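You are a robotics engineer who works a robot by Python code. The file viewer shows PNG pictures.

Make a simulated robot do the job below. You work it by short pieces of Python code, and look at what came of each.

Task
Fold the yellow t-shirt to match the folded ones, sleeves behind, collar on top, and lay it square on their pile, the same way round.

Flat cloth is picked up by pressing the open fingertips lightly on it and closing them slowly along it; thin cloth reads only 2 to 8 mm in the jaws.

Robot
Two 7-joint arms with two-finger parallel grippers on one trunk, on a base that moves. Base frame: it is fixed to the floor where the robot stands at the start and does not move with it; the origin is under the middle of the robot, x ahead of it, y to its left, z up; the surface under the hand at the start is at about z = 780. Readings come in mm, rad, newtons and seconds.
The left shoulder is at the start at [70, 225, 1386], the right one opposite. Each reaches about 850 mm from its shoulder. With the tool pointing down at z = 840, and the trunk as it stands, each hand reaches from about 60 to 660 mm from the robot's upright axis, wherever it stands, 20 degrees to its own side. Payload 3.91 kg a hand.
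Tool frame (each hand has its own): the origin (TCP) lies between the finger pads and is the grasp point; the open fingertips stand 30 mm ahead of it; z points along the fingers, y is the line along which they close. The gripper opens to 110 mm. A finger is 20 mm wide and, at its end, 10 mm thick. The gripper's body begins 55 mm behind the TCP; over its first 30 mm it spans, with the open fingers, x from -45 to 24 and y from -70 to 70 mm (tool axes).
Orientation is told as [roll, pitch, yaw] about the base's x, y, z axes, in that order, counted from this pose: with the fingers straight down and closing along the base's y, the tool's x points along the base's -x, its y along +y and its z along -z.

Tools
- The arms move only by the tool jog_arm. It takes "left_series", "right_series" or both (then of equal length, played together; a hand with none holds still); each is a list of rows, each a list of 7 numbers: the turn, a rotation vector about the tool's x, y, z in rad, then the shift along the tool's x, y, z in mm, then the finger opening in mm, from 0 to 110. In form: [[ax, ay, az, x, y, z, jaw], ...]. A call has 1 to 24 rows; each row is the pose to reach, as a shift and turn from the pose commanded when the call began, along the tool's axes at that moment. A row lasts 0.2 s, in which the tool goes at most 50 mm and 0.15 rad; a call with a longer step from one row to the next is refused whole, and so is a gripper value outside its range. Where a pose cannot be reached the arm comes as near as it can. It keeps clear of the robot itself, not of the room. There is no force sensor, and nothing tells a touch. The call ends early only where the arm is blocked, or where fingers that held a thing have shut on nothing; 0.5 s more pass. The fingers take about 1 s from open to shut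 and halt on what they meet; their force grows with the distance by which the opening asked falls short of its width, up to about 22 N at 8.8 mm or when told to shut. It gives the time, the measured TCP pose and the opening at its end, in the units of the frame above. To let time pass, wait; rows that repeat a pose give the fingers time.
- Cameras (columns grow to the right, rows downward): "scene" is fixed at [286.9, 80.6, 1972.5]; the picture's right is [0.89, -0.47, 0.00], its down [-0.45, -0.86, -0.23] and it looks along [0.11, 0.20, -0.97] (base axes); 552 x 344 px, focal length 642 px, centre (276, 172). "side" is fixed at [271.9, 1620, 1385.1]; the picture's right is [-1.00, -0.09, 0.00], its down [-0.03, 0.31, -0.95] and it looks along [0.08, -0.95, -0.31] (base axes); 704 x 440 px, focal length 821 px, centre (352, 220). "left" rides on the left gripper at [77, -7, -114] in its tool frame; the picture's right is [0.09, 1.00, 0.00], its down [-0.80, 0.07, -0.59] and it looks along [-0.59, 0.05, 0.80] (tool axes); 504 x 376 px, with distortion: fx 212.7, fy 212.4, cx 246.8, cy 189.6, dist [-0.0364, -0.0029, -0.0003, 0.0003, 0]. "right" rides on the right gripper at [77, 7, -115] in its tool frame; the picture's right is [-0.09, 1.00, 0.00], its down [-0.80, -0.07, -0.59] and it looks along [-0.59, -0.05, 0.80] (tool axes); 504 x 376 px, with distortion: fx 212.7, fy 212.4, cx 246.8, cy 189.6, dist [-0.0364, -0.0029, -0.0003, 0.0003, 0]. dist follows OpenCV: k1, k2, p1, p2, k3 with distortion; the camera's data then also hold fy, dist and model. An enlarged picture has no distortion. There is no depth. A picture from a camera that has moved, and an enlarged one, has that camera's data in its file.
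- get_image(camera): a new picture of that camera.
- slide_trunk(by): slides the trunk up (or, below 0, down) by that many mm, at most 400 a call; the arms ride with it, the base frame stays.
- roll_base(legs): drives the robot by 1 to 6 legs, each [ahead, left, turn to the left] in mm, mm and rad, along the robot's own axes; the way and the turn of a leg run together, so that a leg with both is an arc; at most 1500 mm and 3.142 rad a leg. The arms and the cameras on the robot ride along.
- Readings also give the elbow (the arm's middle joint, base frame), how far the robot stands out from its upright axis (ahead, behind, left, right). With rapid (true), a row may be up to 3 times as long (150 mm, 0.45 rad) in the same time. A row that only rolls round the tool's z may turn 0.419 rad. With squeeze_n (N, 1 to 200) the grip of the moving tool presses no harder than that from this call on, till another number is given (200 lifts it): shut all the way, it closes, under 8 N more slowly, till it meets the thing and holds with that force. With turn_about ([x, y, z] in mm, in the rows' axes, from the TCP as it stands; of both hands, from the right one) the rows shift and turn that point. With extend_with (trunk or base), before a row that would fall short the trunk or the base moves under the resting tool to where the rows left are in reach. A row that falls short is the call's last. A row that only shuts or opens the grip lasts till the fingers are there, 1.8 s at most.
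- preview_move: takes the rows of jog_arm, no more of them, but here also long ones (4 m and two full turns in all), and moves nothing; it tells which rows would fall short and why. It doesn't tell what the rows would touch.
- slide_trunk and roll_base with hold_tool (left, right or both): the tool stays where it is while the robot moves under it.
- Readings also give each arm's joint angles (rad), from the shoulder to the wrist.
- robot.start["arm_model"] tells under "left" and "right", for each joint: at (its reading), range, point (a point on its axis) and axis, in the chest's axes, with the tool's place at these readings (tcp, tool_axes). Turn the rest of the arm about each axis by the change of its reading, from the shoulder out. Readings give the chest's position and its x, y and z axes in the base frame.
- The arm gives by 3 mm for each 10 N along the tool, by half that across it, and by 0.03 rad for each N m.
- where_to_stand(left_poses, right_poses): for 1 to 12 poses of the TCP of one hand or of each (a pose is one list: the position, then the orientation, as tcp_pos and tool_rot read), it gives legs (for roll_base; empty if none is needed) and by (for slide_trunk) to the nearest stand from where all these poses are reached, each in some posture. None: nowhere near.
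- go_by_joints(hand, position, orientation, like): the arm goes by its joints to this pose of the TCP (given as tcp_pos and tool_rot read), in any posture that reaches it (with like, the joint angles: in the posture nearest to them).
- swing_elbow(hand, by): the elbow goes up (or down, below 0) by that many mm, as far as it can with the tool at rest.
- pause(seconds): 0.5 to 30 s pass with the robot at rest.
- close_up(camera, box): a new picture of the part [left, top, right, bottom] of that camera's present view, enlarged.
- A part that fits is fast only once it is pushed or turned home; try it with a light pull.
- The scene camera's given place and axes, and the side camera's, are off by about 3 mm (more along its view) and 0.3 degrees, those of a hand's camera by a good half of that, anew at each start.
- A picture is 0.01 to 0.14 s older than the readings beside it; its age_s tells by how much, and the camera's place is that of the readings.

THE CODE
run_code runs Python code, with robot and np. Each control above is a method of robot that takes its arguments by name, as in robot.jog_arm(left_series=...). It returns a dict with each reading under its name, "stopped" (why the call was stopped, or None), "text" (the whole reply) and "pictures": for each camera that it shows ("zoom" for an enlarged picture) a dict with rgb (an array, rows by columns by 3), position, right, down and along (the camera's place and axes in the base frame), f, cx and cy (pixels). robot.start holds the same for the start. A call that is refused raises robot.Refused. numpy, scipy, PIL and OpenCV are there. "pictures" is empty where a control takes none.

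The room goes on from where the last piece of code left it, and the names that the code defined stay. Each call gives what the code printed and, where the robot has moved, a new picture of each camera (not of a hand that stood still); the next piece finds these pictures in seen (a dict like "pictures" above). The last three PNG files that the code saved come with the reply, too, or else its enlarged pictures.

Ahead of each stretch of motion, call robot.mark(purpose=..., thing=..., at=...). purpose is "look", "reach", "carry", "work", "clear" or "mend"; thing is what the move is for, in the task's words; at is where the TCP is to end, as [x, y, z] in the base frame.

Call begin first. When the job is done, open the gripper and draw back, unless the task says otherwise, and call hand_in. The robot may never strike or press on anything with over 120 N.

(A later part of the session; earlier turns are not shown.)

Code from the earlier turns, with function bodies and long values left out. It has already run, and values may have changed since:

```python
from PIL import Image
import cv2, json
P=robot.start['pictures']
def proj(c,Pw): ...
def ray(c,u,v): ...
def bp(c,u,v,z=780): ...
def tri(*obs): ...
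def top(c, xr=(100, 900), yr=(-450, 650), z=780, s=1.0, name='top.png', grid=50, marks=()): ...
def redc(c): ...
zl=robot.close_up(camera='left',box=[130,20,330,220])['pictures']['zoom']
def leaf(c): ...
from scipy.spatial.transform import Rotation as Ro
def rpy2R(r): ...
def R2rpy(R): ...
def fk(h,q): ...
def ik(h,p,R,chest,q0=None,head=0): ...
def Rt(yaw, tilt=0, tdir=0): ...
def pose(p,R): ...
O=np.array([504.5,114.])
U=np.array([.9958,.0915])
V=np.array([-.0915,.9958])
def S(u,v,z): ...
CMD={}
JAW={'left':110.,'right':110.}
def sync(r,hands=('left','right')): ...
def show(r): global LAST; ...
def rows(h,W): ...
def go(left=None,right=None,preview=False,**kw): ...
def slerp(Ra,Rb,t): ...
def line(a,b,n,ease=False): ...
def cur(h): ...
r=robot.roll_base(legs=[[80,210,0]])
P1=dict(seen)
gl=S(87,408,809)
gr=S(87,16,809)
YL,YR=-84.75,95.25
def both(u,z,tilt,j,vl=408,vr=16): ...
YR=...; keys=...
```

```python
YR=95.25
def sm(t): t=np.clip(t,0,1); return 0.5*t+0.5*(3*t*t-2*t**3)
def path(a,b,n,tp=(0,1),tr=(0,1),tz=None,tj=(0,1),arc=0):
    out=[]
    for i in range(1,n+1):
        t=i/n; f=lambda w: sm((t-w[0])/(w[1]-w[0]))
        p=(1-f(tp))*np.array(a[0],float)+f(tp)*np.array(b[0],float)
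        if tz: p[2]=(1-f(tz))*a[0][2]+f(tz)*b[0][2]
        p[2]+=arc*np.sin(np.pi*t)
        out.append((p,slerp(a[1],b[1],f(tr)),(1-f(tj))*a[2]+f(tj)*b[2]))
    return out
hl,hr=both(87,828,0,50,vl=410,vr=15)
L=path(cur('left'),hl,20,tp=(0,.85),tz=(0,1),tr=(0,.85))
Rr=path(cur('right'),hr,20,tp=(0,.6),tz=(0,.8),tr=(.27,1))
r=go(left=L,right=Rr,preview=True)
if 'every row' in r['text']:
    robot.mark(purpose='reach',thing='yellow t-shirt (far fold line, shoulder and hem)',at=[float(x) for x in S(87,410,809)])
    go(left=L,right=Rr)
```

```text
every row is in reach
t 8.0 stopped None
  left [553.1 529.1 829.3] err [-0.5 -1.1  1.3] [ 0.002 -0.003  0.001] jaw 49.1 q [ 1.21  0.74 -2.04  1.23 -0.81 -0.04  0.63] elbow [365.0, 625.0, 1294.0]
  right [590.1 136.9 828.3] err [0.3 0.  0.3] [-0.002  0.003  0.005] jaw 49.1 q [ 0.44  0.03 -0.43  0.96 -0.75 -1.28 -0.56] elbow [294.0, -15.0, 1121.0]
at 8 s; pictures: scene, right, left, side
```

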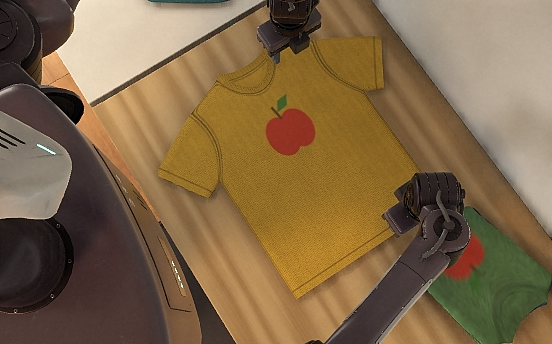

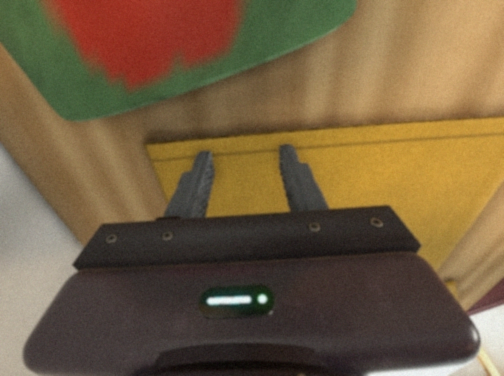

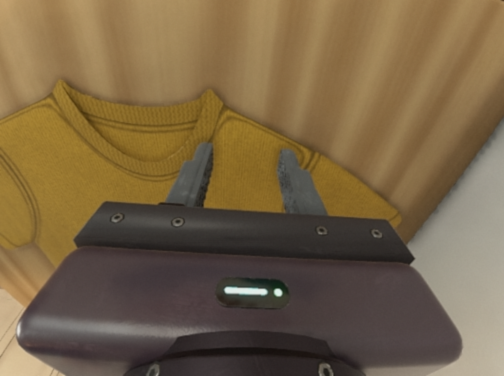

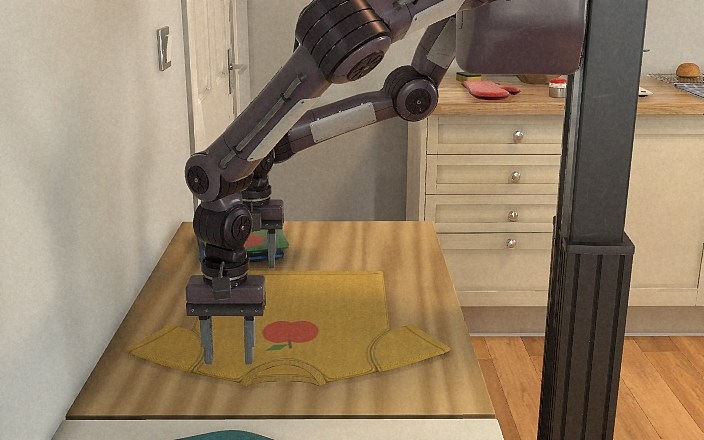

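```python
P2=dict(seen)
def tips(h,jaw,p=None,R=None):
    p=CMD[h][0] if p is None else p; R=CMD[h][1] if R is None else R
    return [p+R@np.array([sx*10,sy*(jaw/2+d),30]) for sx in(-1,1) for sy in(-1,1) for d in(0,10)]
top(seen['left'],xr=(380,680),yr=(420,620),z=783,s=3,name='a.png',marks=tips('left',50));
top(seen['right'],xr=(480,720),yr=(60,260),z=783,s=3,name='b.png',marks=tips('right',50));
print(tri((seen['left'],59,79),(zl,373,185)),tri((seen['left'],212,87),(zl,359,291)))
print(tri((seen['right'],146,144),(P1['right'],203,202)))
```

```text
(array([410.96186719, 557.93749837, 779.70300715]), [0.2, 0.2]) (array([521.3049764 , 569.10188174, 780.82361581]), [1.7, 1.7])
(array([667.43980514, 128.15256953, 787.60059672]), [1.9, 1.9])
at 8 s; pictures: a.png, b.png
```

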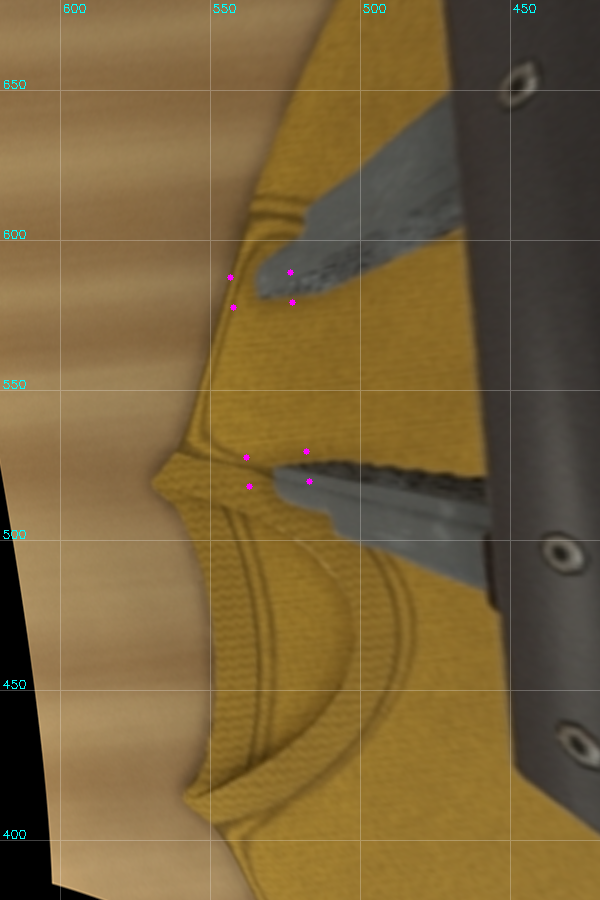

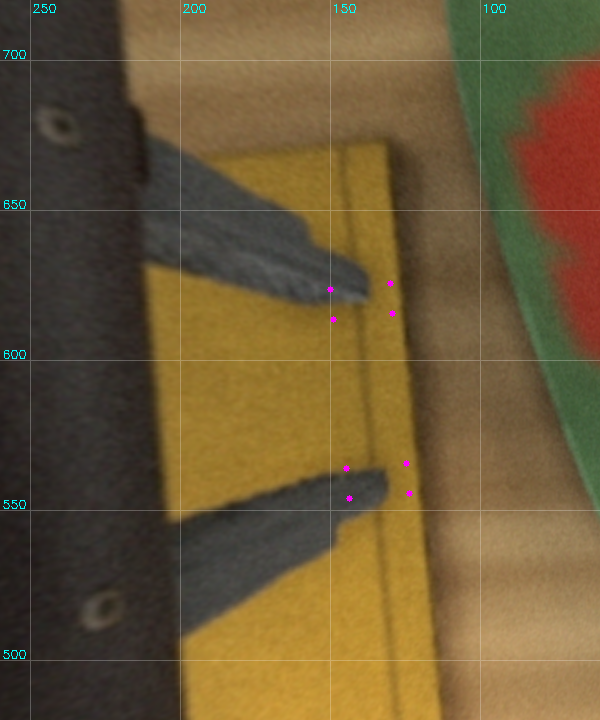

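```python
gl,gr=both(89,811,0,50,vl=410,vr=16)
go(left=path(cur('left'),gl,4),right=path(cur('right'),gr,4));
```

```text
t 9.2 stopped None
  left [554.7 529.1 812.9] err [-0.9 -1.3  1.9] [-0.     0.     0.001] jaw 49.1 q [ 1.17  0.7  -2.04  1.15 -0.78 -0.02  0.62] elbow [368.0, 615.0, 1282.0]
  right [592.3 138.1 812.4] err [0.6 0.  1.4] [-0.004  0.003  0.005] jaw 49.1 q [ 0.47  0.03 -0.47  0.88 -0.7  -1.22 -0.58] elbow [302.0, -13.0, 1126.0]
at 9 s; pictures: scene, right, left, side
```

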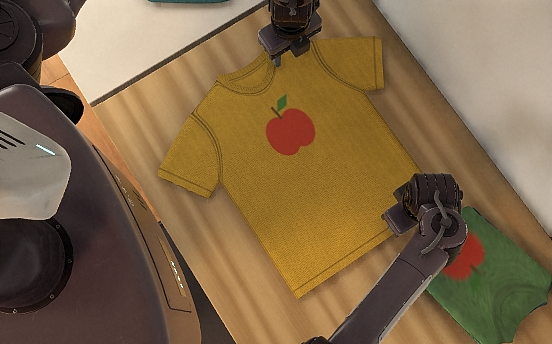

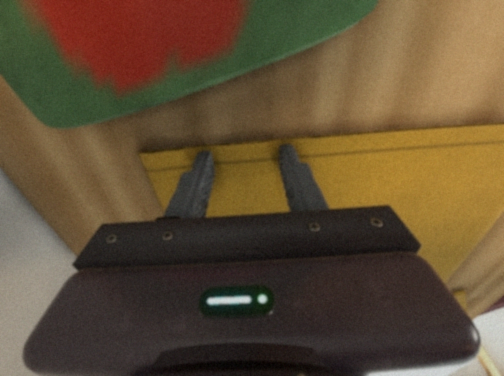

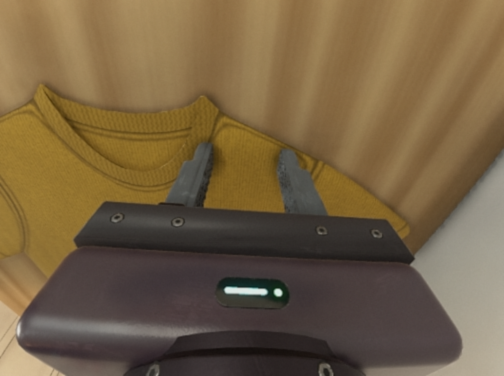

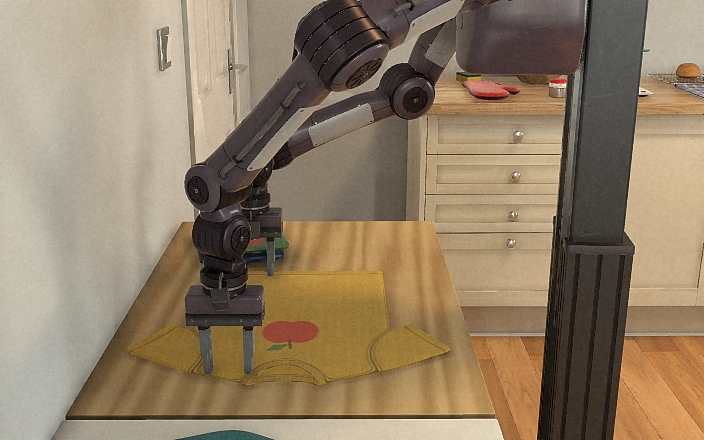

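```python
gl,gr=both(89,808.5,0,50,vl=410,vr=16)
go(left=line(cur('left'),gl,1),right=line(cur('right'),gr,1));
robot.close_up(camera='right',box=[160,100,340,220]); robot.close_up(camera='left',box=[160,90,340,220]);
```

```text
t 9.7 stopped None
  left [554.6 529.2 812.2] err [-1.  -1.2  3.7] [-0.     0.     0.001] jaw 49.1 q [ 1.16  0.69 -2.04  1.14 -0.78 -0.01  0.61] elbow [369.0, 613.0, 1281.0]
  right [592.2 137.9 811.9] err [ 0.5 -0.2  3.4] [-0.002 -0.     0.005] jaw 49.1 q [ 0.47  0.03 -0.48  0.87 -0.69 -1.21 -0.58] elbow [303.0, -13.0, 1126.0]
at 10 s; pictures: scene, side, 025_zoom.png, 026_zoom.png
```

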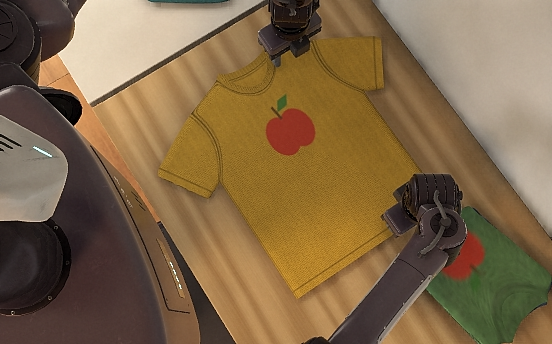

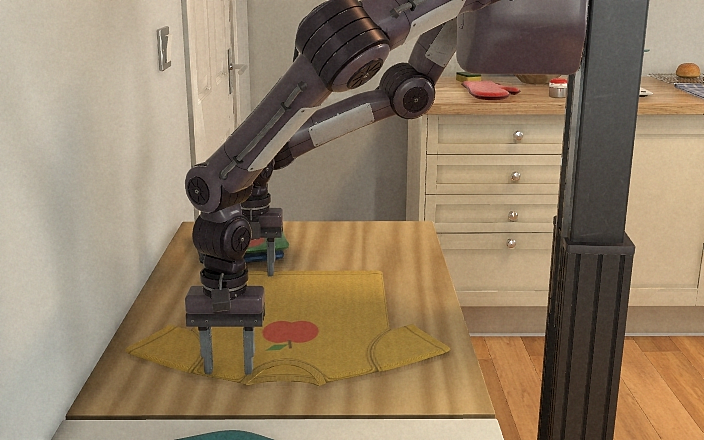

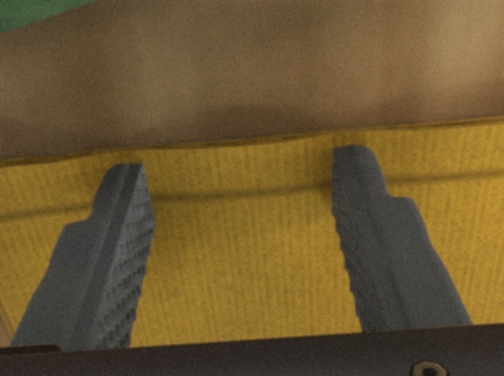

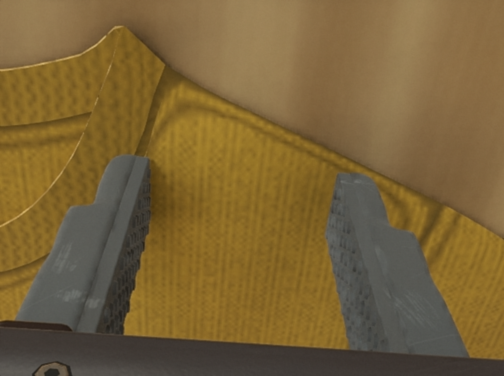

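```python
gl,gr=both(89,809.3,0,0,vl=410,vr=16)
go(left=line(cur('left'),gl,10)+[gl]*2,right=line(cur('right'),gr,10)+[gr]*2);
robot.close_up(camera='right',box=[160,100,340,220]); robot.close_up(camera='left',box=[160,90,340,220]);
```

```text
t 19.0 stopped None
  left [555.2 529.1 812.3] err [-0.4 -1.3  3. ] [-0.003 -0.002 -0.003] jaw 5.7 q [ 1.18  0.69 -2.07  1.14 -0.76  0.    0.63] elbow [371.0, 612.0, 1284.0]
  right [592.8 138.3 812.2] err [1.1 0.2 2.9] [ 0.001 -0.007  0.001] jaw 4.2 q [ 0.47  0.03 -0.48  0.88 -0.69 -1.2  -0.58] elbow [301.0, -14.0, 1126.0]
at 19 s; pictures: scene, right, left, side, 029_zoom.png, 030_zoom.png
```

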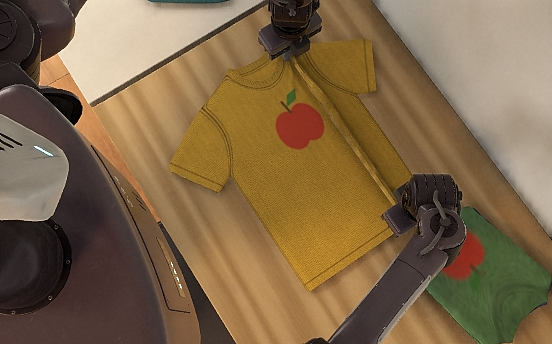

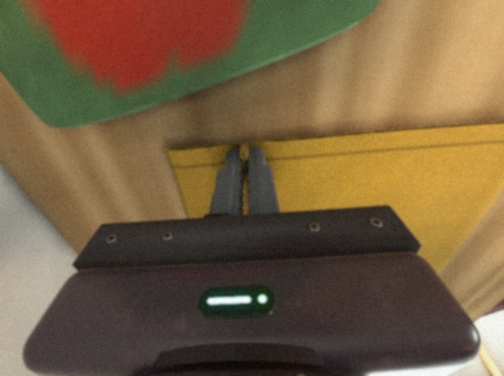

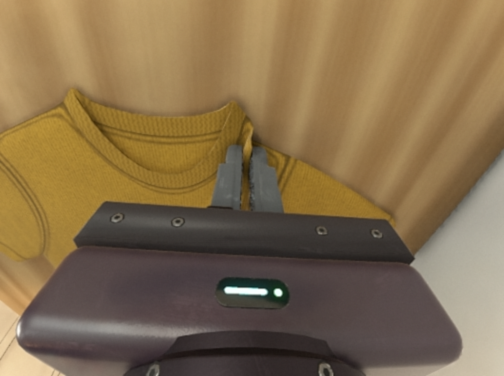

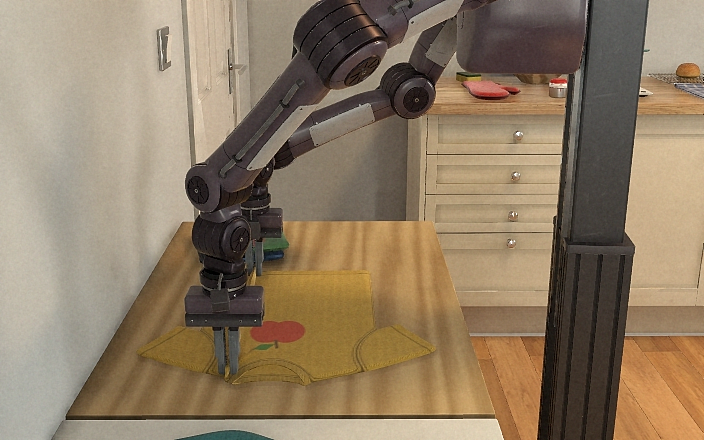

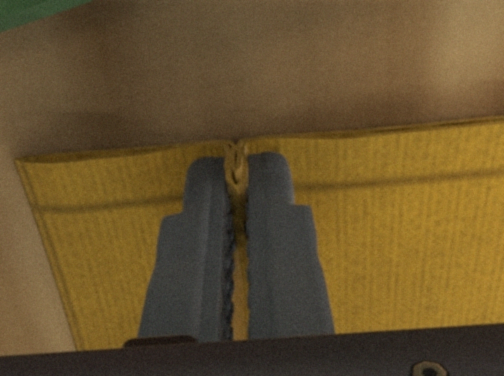

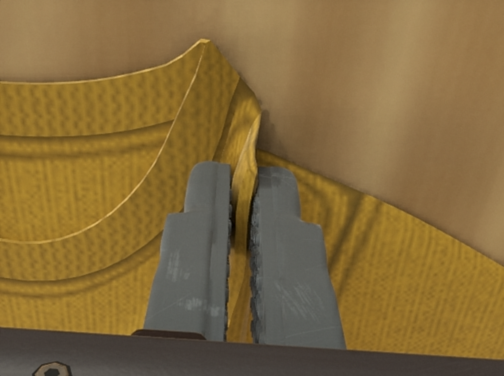

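```python
def bt(u,h,tilt,j,dv=0,vl=410,vr=16):
    # u,h: place of the fingertips (shirt frame, height over z=780)
    a,b=both(u,780+h,tilt,j,vl=vl+dv,vr=vr+dv)
    return tuple((p-R[:,2]*30,R,jj) for p,R,jj in (a,b))
tl,tr_=bt(180,350,25,0,dv=5)
L=path(cur('left'),tl,22,tp=(.25,1),tz=(0,1),tr=(.15,1)); Rr=path(cur('right'),tr_,22,tp=(.25,1),tz=(0,1),tr=(.15,1))
lay=[bt(130,300,28,0,5),bt(30,200,33,0,5),bt(-70,100,40,0,5),bt(-172,12,45,0,5)]
r=go(left=L[::2]+[a[0] for a in lay],right=Rr[::2]+[a[1] for a in lay],preview=True)
if 'every row' in r['text']:
    robot.mark(purpose='work',thing='yellow t-shirt (fold the far side behind and turn it face down)',at=[float(x) for x in lay[-1][0][0]])
    go(left=L,right=Rr)
```

```text
every row is in reach
t 25.2 stopped None
  left [ 631.9  541.9 1158.7] err [-1.2 -0.7  1.5] [ 0.    -0.002 -0.001] jaw 5.0 q [ 1.84  1.15 -1.84  1.83 -1.2  -0.21  0.74] elbow [287.0, 702.0, 1417.0]
  right [ 667.9  148.9 1158.3] err [-1.3 -1.3  1.1] [-0.     0.001  0.003] jaw 4.1 q [ 0.49 -0.12 -0.28  1.72 -0.27 -1.8  -1.11] elbow [308.0, 27.0, 1132.0]
at 25 s; pictures: scene, right, left, side
```

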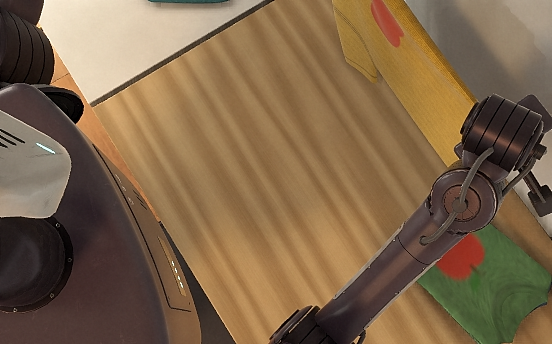

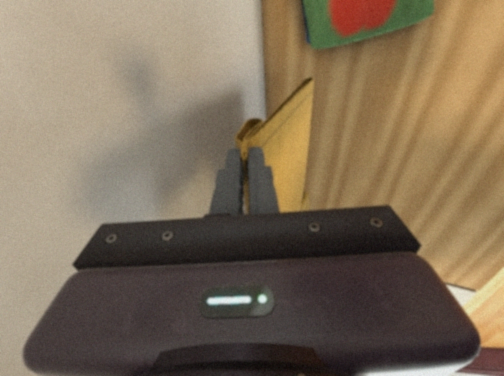

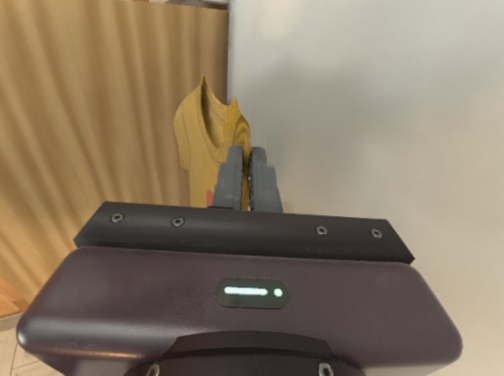

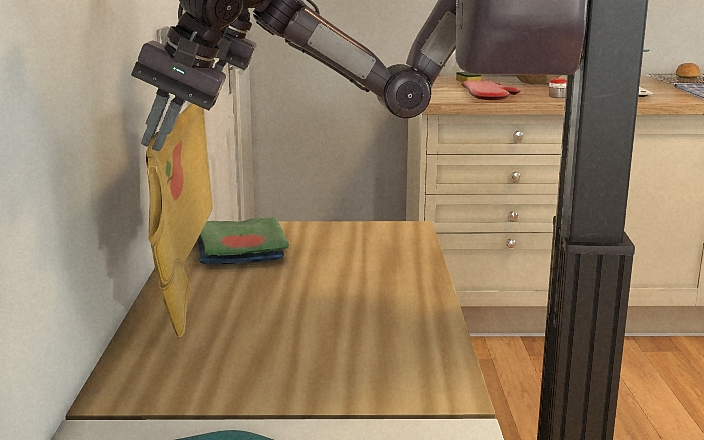

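```python
def bpy(c,u,v,y):
    o,d=ray(c,u,v); return o+d*(y-o[1])/d[1]
print(bpy(seen['side'],180,337,455),bpy(seen['side'],180,337,440))
print(tri((seen['side'],180,337),(seen['scene'],376,83)),tri((seen['side'],211,208),(seen['right'],311,79)))
robot.close_up(camera='side',box=[60,90,340,350]);
```

```text
[650.69468762 455.         800.09411367] [655.57187244 440.         792.56184904]
(array([673.99682186, 399.63425072, 773.78374747]), [5.4, 5.4]) (array([677.0248742 , 130.82048066, 916.13686865]), [0.7, 0.7])
at 25 s; pictures: 035_zoom.png
```

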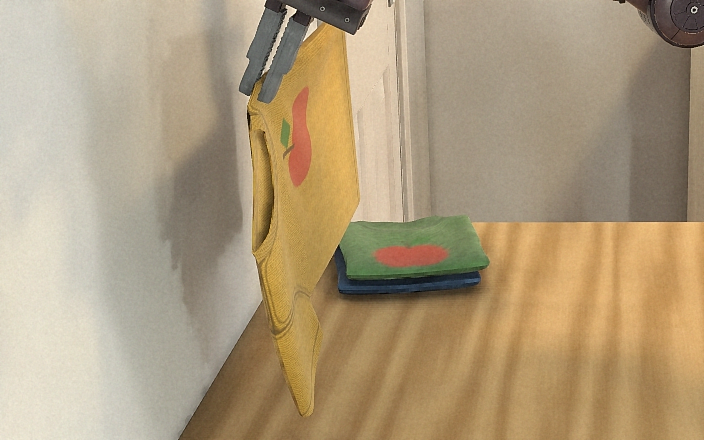

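```python
from scipy.interpolate import PchipInterpolator
def curve(K,n,ease=True):
    K=np.array(K,float); s=np.r_[0,np.cumsum(np.linalg.norm(np.diff(K[:,:2],axis=0),axis=1))]; s/=s[-1]
    f=PchipInterpolator(s,K); t=np.arange(1,n+1)/n
    return f(sm(t) if ease else t)
K=[(180,350,25),(165,332,25),(140,312,26),(105,285,27),(60,245,30),(-10,180,34),(-80,110,39),(-130,60,43),(-160,30,45),(-180,14,45)]
W=[bt(u,h,t,0,5) for u,h,t in curve(K,24)]
go(left=[w[0] for w in W],right=[w[1] for w in W]);
top(seen['scene'],xr=(200,780),yr=(50,620),z=784,s=1.6,name='a.png');
robot.close_up(camera='side',box=[130,220,470,420]);
```

```text
t 31.3 stopped None
  left [265.6 507.8 816.2] err [-0.6 -1.   1. ] [0.002 0.004 0.001] jaw 5.0 q [ 0.14  0.99 -2.02  1.69  1.28 -0.56 -0.45] elbow [166.0, 676.0, 1207.0]
  right [301.6 115.1 815.7] err [-0.6 -1.4  0.5] [-0.002  0.003  0.001] jaw 4.1 q [ 0.17  0.56 -1.96  1.62  1.3  -0.73 -0.83] elbow [188.0, -158.0, 1125.0]
at 31 s; pictures: scene, right, left, side, a.png
```

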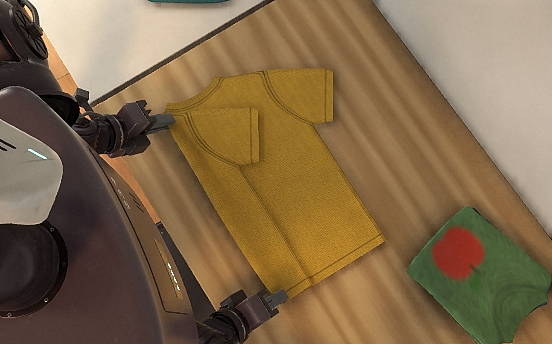

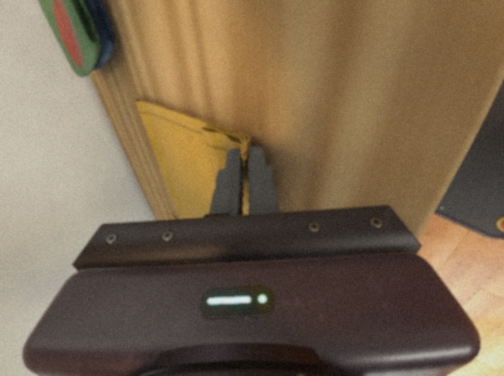

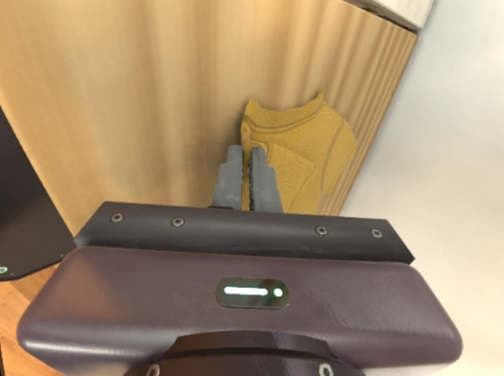

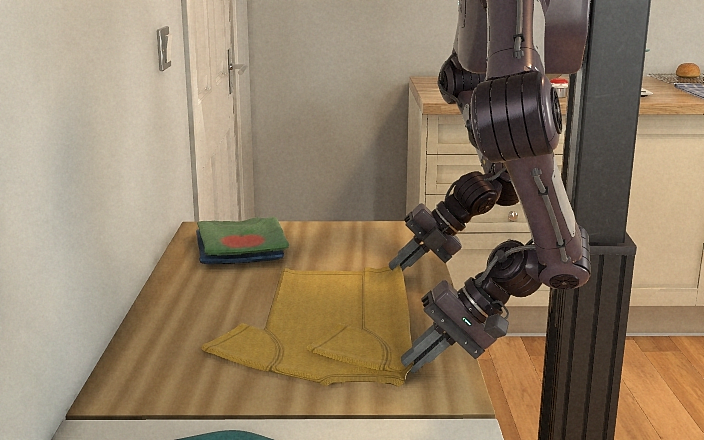

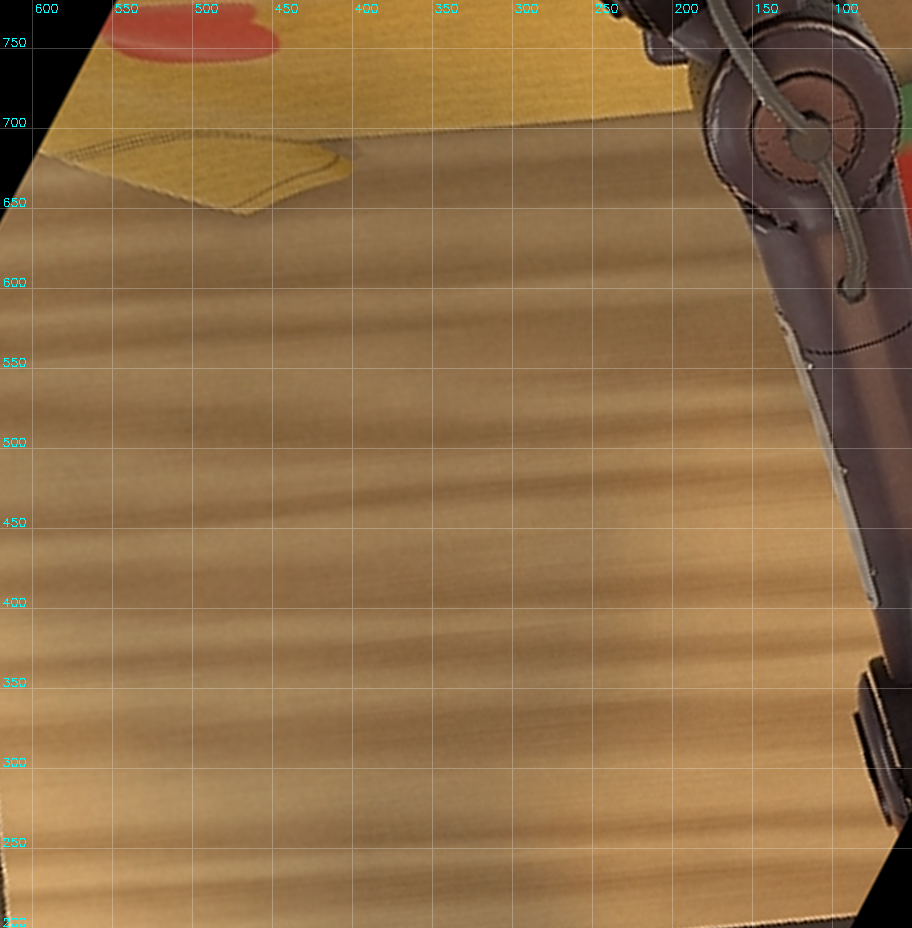

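```python
P3=dict(seen)
def toS(p): d=np.array(p[:2])-O; return np.array([d@U,d@V])
def topS(c,ur=(-260,260),vr=(-40,490),z=784,s=1.8,name='a.png',marks=(),dy=0):
    us=np.arange(ur[1],ur[0],-1/s); vs=np.arange(vr[1],vr[0],-1/s)
    Vv,Uu=np.meshgrid(vs,us); XY=O+Uu[...,None]*U+Vv[...,None]*V+np.array([0,dy])
    uv=proj(c,np.concatenate([XY,np.full(Uu.shape+(1,),z)],-1)).astype(np.float32)
    im=cv2.remap(np.ascontiguousarray(c['rgb']),uv[...,0],uv[...,1],cv2.INTER_CUBIC); ov=im.copy()
    for x in range(int(np.ceil(ur[0]/50))*50,int(ur[1]),50):
        r=int(round((ur[1]-x)*s)); cv2.line(ov,(0,r),(im.shape[1],r),(255,255,255),1)
    for y in range(int(np.ceil(vr[0]/50))*50,int(vr[1]),50):
        q=int(round((vr[1]-y)*s)); cv2.line(ov,(q,0),(q,im.shape[0]),(255,255,255),1)
    im=cv2.addWeighted(im,.75,ov,.25,0)
    for x in range(int(np.ceil(ur[0]/50))*50,int(ur[1]),50): cv2.putText(im,str(x),(2,int((ur[1]-x)*s)-2),0,0.4,(0,255,255),1)
    for y in range(int(np.ceil(vr[0]/50))*50,int(vr[1]),50): cv2.putText(im,str(y),(int((vr[1]-y)*s)+2,12),0,0.4,(0,255,255),1)
    for m in marks:
        a,b=toS(m); cv2.circle(im,(int(round((vr[1]-b)*s)),int(round((ur[1]-a)*s))),2,(255,0,255),-1)
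    Image.fromarray(im).save(name)
zz=robot.close_up(camera='scene',box=[110,55,430,315])['pictures']['zoom']
topS(seen['scene'],dy=5,s=2)
z=robot.close_up(camera='left',box=[190,60,380,220])['pictures']['zoom']; Image.fromarray(z['rgb']).save('b.png')
z=robot.close_up(camera='right',box=[120,70,320,220])['pictures']['zoom']; Image.fromarray(z['rgb']).save('c.png')
```

```text
at 31 s; pictures: a.png, b.png, c.png
```

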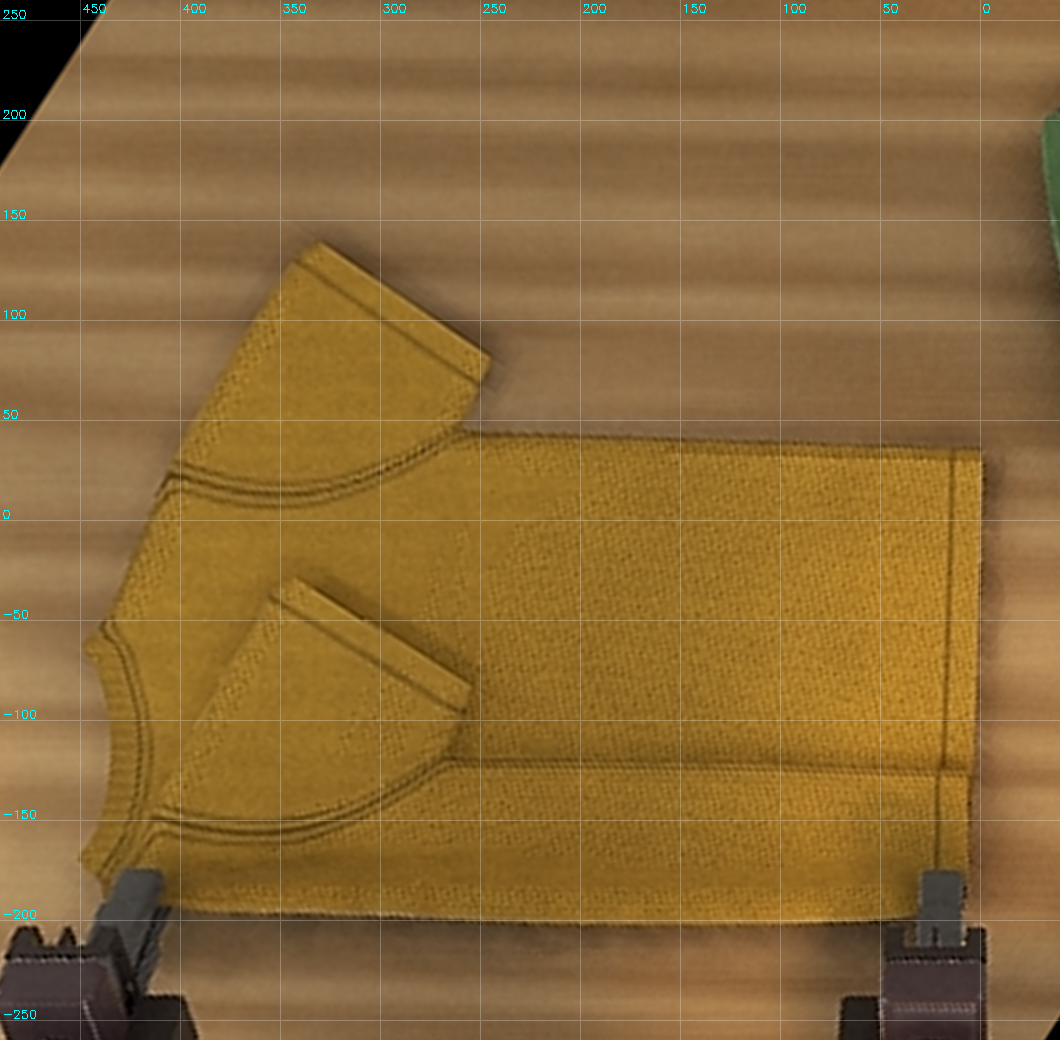

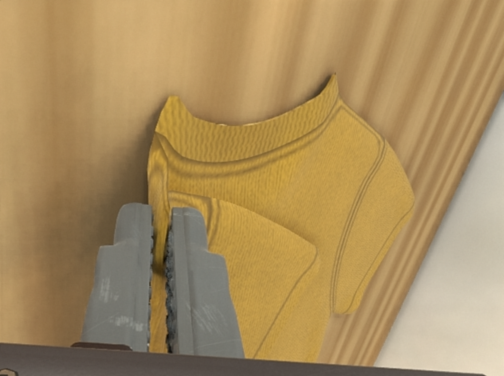

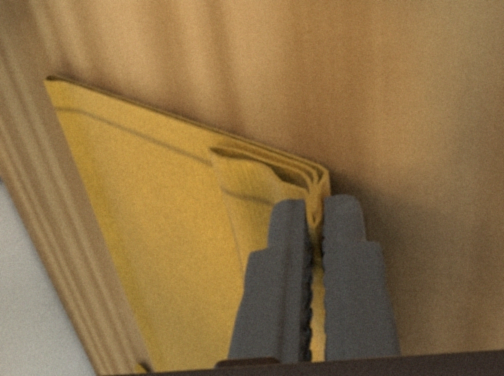

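```python
def tp(hand,u,v,h,tilt,j,yaw=None,tdir=5.25):
    R=Rt((YL if hand=='left' else YR) if yaw is None else yaw,tilt,tdir)
    return (S(u,v,780+h)-R[:,2]*30,R,j)
def spline(hand,K,n,ease=True,**kw):
    K=np.array(K,float); s=np.r_[0,np.cumsum(np.linalg.norm(np.diff(K[:,:3],axis=0),axis=1)+1e-6)]; s/=s[-1]
    f=PchipInterpolator(s,K); t=np.arange(1,n+1)/n
    return [tp(hand,*k,**kw) for k in f(sm(t) if ease else t)]
o=bt(-181,17,45,20,5)
L1=[o[0]]*3+spline('left',[(-181,415,17,45,20),(-200,415,19,45,20),(-218,415,30,43,20)],4)
R1=[o[1]]*3+spline('right',[(-181,21,17,45,20),(-200,21,19,45,20),(-218,21,30,43,20)],4)
L2=spline('left',[(-218,415,30,43,20),(-205,412,70,38,24),(-120,385,95,24,32),(40,340,75,6,38),(110,326,22,0,38)],15)
R2=spline('right',[(-218,21,30,43,20),(-208,21,65,38,24),(-150,19,85,24,32),(-40,17,65,6,38),(5,16,22,0,38)],15)
r=go(left=L1+L2,right=R1+R2,preview=True)
if 'every row' in r['text']:
    robot.mark(purpose='clear',thing='yellow t-shirt (first fold)',at=[float(x) for x in L1[-1][0]])
    go(left=L1,right=R1)
    robot.mark(purpose='reach',thing='yellow t-shirt (other sleeve and hem corner)',at=[float(x) for x in S(110,326,812)])
    go(left=L2,right=R2)
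    topS(robot.get_image(camera='scene')['pictures']['scene'],dy=5,s=2)
```

```text
every row is in reach
t 33.3 stopped None
  left [227.9 504.5 833.2] err [-1.2 -0.9  1.3] [-0.     0.     0.002] jaw 20.0 q [-0.06  1.04 -1.88  1.77  1.31 -0.48 -0.55] elbow [135.0, 684.0, 1218.0]
  right [263.8 111.5 832.1] err [-1.3 -1.6  0.2] [ 0.002 -0.003  0.001] jaw 20.0 q [-0.    0.61 -1.84  1.71  1.33 -0.63 -0.98] elbow [143.0, -170.0, 1129.0]
t 37.5 stopped None
  left [584.  447.1 833.5] err [-0.2 -1.6  1.5] [ 0.002 -0.002 -0.003] jaw 37.0 q [ 0.84  0.56 -1.28  1.04 -1.12 -0.44  0.37] elbow [351.0, 580.0, 1214.0]
  right [508.2 128.7 832.4] err [ 0.2 -1.7  0.4] [0.002 0.    0.005] jaw 37.0 q [ 0.03  0.   -0.37  1.43 -0.13 -1.45 -1.17] elbow [177.0, -9.0, 1086.0]
at 38 s; pictures: scene, right, left, side, a.png
```

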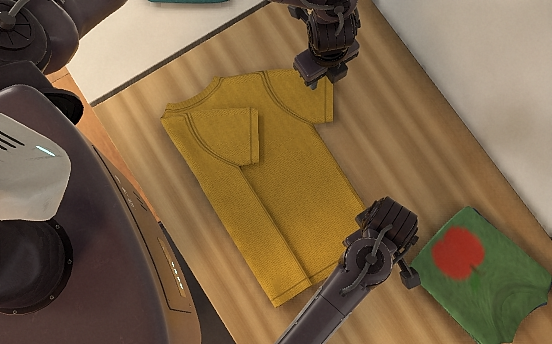

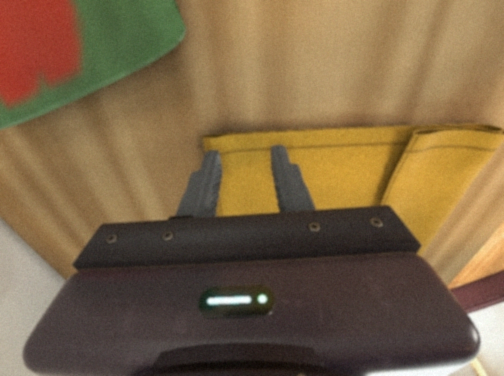

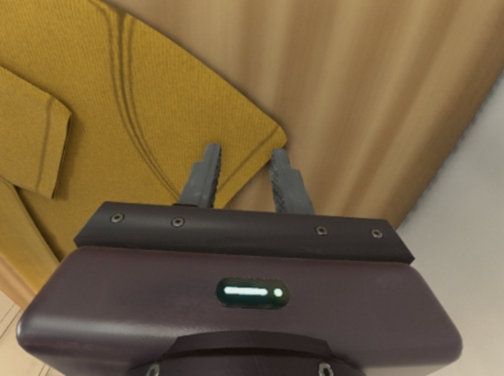

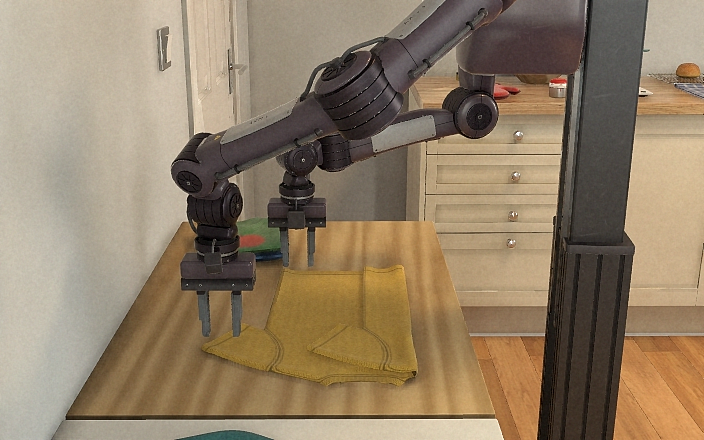

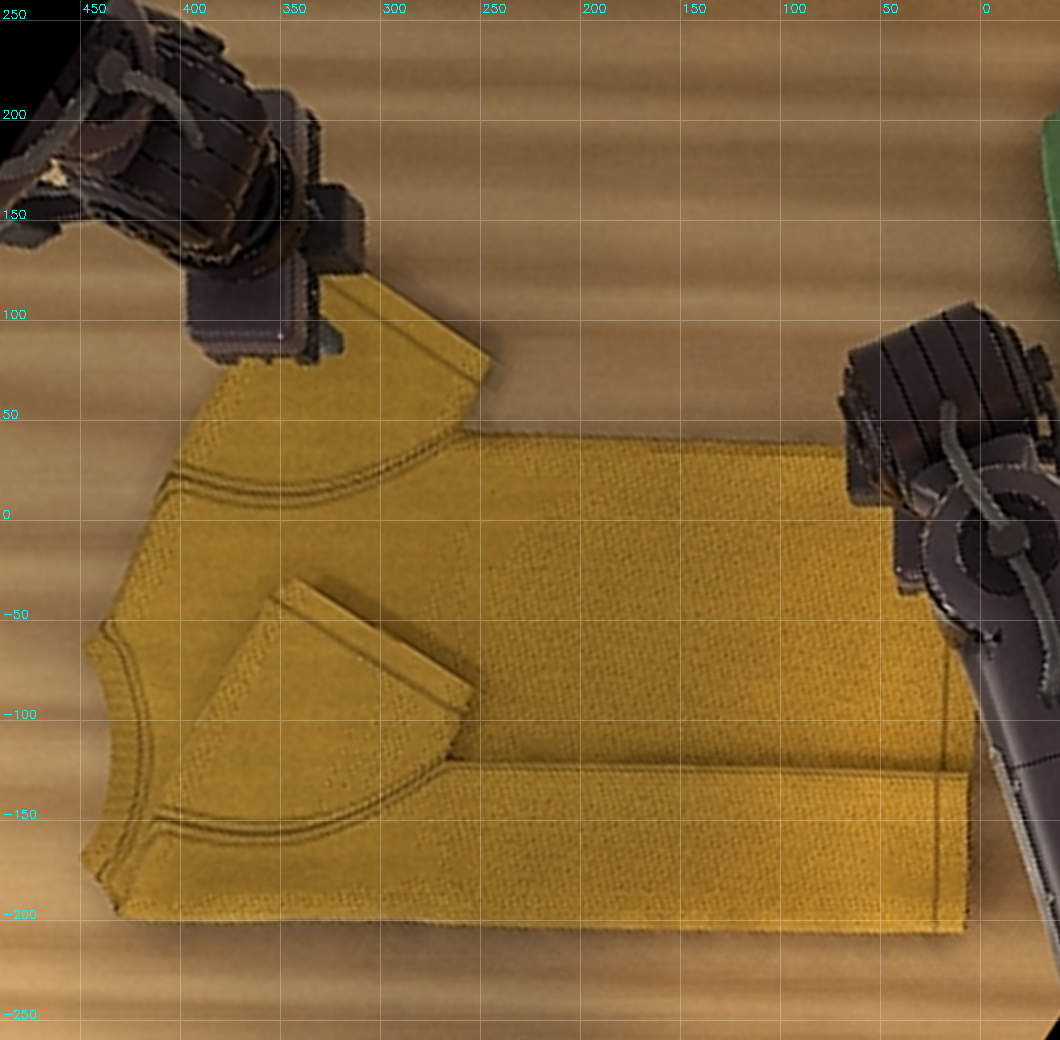

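```python
P4=dict(seen)
topS(seen['left'],ur=(-100,170),vr=(230,440),z=783,s=3.5,name='a.png',marks=tips('left',37));
topS(seen['right'],ur=(-230,70),vr=(-40,120),z=783,s=3,name='b.png',marks=tips('right',37));
top(P['scene'],xr=(500,820),yr=(-180,140),z=816,s=3,name='c.png');
```

```text
at 38 s; pictures: a.png, b.png, c.png
```

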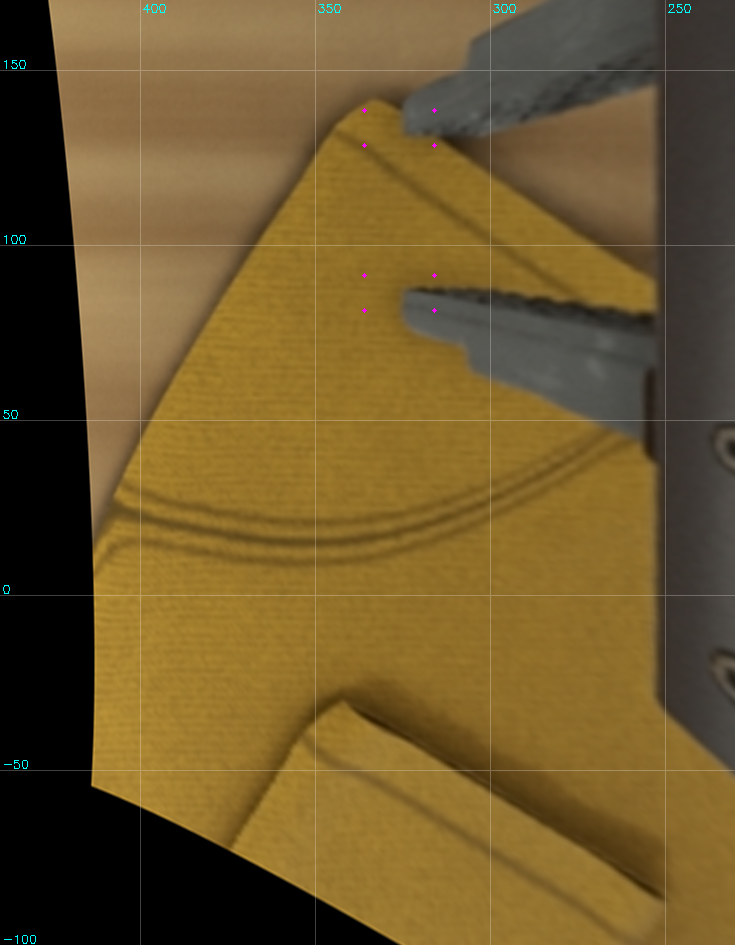

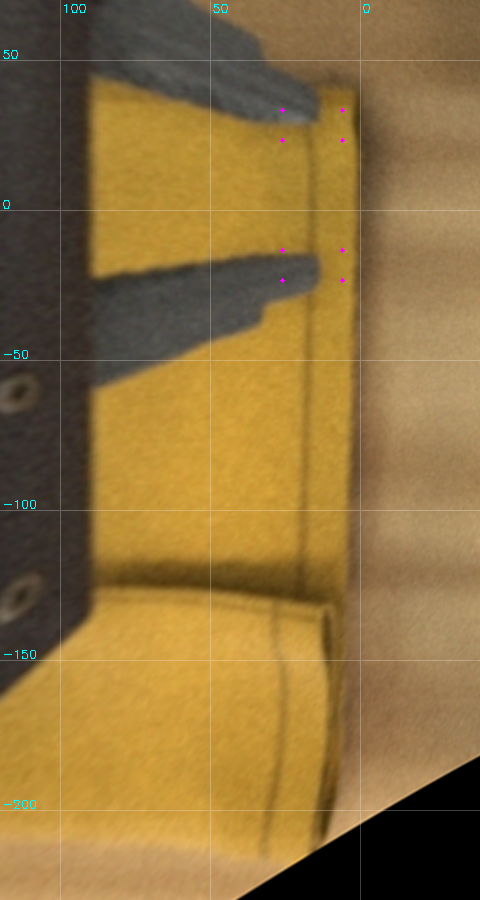

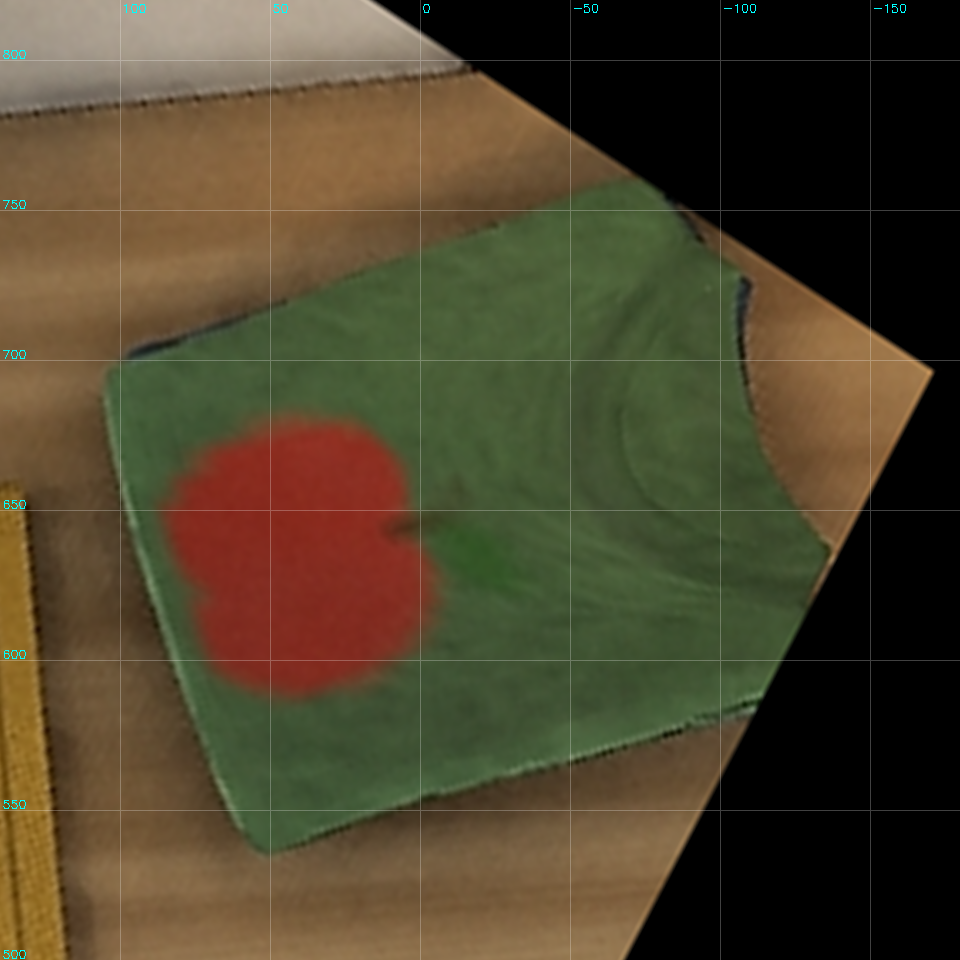

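```python
a=tp('left',111,330,-0.9,0,38); b=tp('right',8,17,-0.7,0,38)
go(left=path(cur('left'),a,4,tp=(0,.6),tz=(0,1)),right=path(cur('right'),b,4,tp=(0,.6),tz=(0,1)))
a2=tp('left',95,330,-0.9,0,0); b2=tp('right',-8,17,-0.7,0,0)
go(left=line(a,a2,8)+[a2],right=line(b,b2,8)+[b2])
robot.close_up(camera='right',box=[160,100,340,220]); robot.close_up(camera='left',box=[160,90,340,220]);
```

```text
t 38.7 stopped None
  left [584.7 451.5 812.2] err [-0.1 -1.3  3.1] [ 0.002 -0.005 -0.003] jaw 37.0 q [ 0.83  0.52 -1.3   0.94 -1.06 -0.41  0.3 ] elbow [352.0, 569.0, 1208.0]
  right [510.8 130.  812.1] err [-0.1 -1.7  2.8] [ 0.002 -0.002  0.003] jaw 37.0 q [ 0.06  0.   -0.38  1.34 -0.12 -1.39 -1.17] elbow [185.0, -7.0, 1087.0]
t 40.6 stopped None
  left [570.3 449.  812.3] err [ 1.4 -2.3  3.2] [ 0.    -0.002 -0.003] jaw 4.8 q [ 0.8   0.56 -1.29  1.03 -1.06 -0.44  0.34] elbow [343.0, 580.0, 1206.0]
  right [496.2 129.5 812.3] err [ 1.2 -0.7  3. ] [ 0.001 -0.01  -0.   ] jaw 4.6 q [ 0.01  0.02 -0.4   1.4  -0.11 -1.38 -1.15] elbow [171.0, -14.0, 1085.0]
at 41 s; pictures: scene, right, left, side, 049_zoom.png, 050_zoom.png
```

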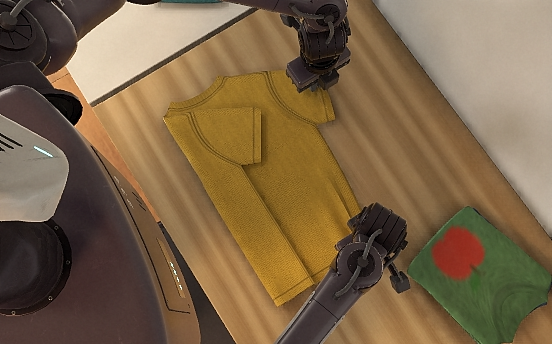

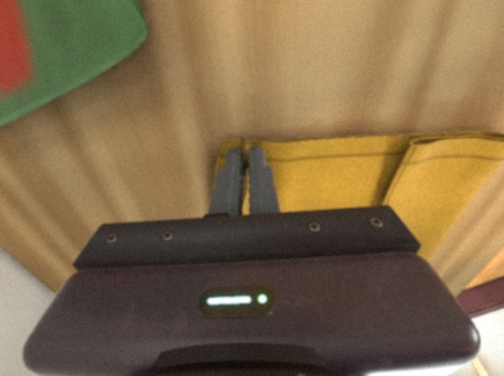

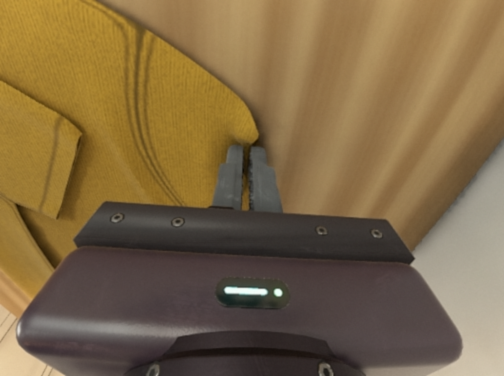

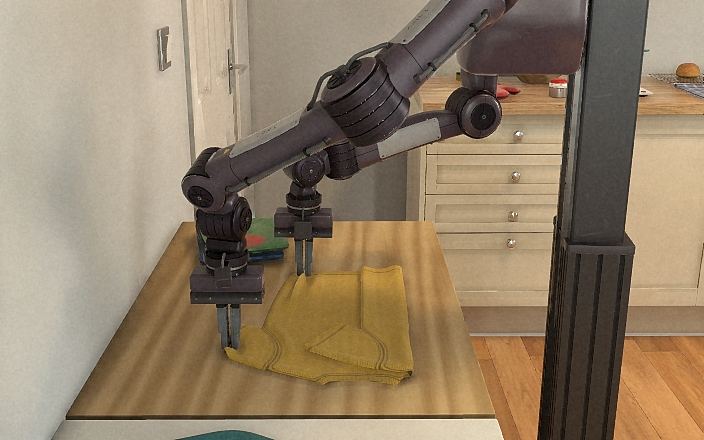

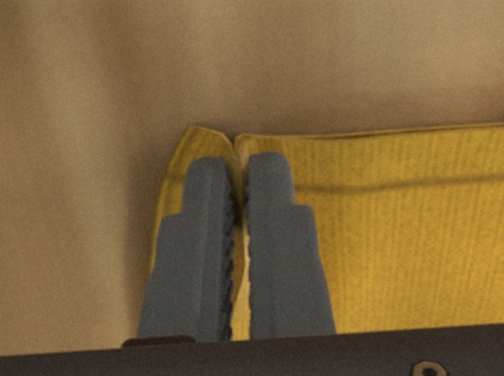

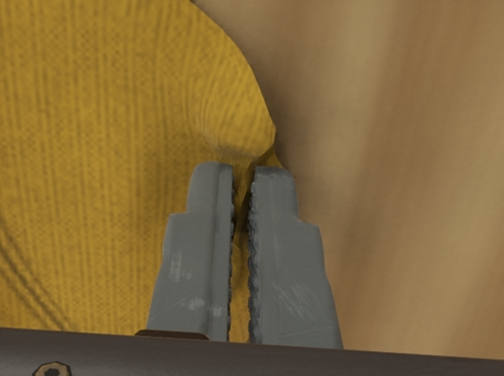

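```python
def yel(c):
    im=c['rgb'].astype(float); return (im[...,2]<0.42*im[...,1])&(im[...,0]>1.1*im[...,1])&(im[...,0]>70)
def extent(c,v,z=786,dy=5):
    us=np.arange(-260,200,.5); Pw=np.array([S(u,v,z) for u in us])+[0,dy,0]; uv=proj(c,Pw).astype(np.float32)
    m=cv2.remap(yel(c).astype(np.float32),uv[None,:,0],uv[None,:,1],cv2.INTER_LINEAR)[0]>.5
    return us[m].min(),us[m].max()
for v in (20,120,225,330,400): print(v,extent(P4['scene'],v),extent(seen['scene'],v))
n=18;L=[];Rr=[]
for i in range(1,n+1):
    t=sm(i/n); th=np.pi*t; s=(1-np.cos(th))/2
    L.append(tp('left',95+(-135-95)*s,330+9*s,98*np.sin(th)**.9*(i<n)+20*t,40*t,0))
    Rr.append(tp('right',-8+(-62+8)*s,17+2*s,24*np.sin(th)**.9*(i<n)+17*t,40*t,0))
r=go(left=L,right=Rr,preview=True)
if 'every row' in r['text']:
    robot.mark(purpose='work',thing='yellow t-shirt (fold the second side and sleeve onto the back)',at=[float(x) for x in L[-1][0]])
    go(left=L,right=Rr)
    topS(robot.get_image(camera='scene')['pictures']['scene'],ur=(-260,100),dy=5,s=2,z=788)
    z=robot.close_up(camera='left',box=[130,40,400,230])['pictures']['zoom']; Image.fromarray(z['rgb']).save('b.png')
    z=robot.close_up(camera='right',box=[160,70,380,220])['pictures']['zoom']; Image.fromarray(z['rgb']).save('c.png')
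```

```text
20 (np.float64(-202.5), np.float64(-54.0)) (np.float64(-202.5), np.float64(-71.5))
120 (np.float64(-203.5), np.float64(39.0)) (np.float64(-198.5), np.float64(35.0))
225 (np.float64(-201.5), np.float64(42.0)) (np.float64(-196.0), np.float64(46.5))
330 (np.float64(-195.5), np.float64(79.5)) (np.float64(-192.5), np.float64(54.5))
400 (np.float64(-202.0), np.float64(30.5)) (np.float64(-192.0), np.float64(29.0))
every row is in reach
t 44.8 stopped None
  left [318.9 436.1 823.7] err [-0.9 -1.4  0.7] [ 0.002 -0.004 -0.003] jaw 4.3 q [ 0.27  0.91 -1.97  1.81  1.13 -0.77 -0.53] elbow [196.0, 661.0, 1192.0]
  right [422.1 123.7 819.9] err [ 0.3 -1.8 -0.1] [-0.     0.002 -0.   ] jaw 2.7 q [-0.18  0.48 -1.04  1.68  0.66 -0.65 -1.09] elbow [110.0, -139.0, 1115.0]
at 45 s; pictures: scene, right, left, side, a.png, b.png, c.png
```

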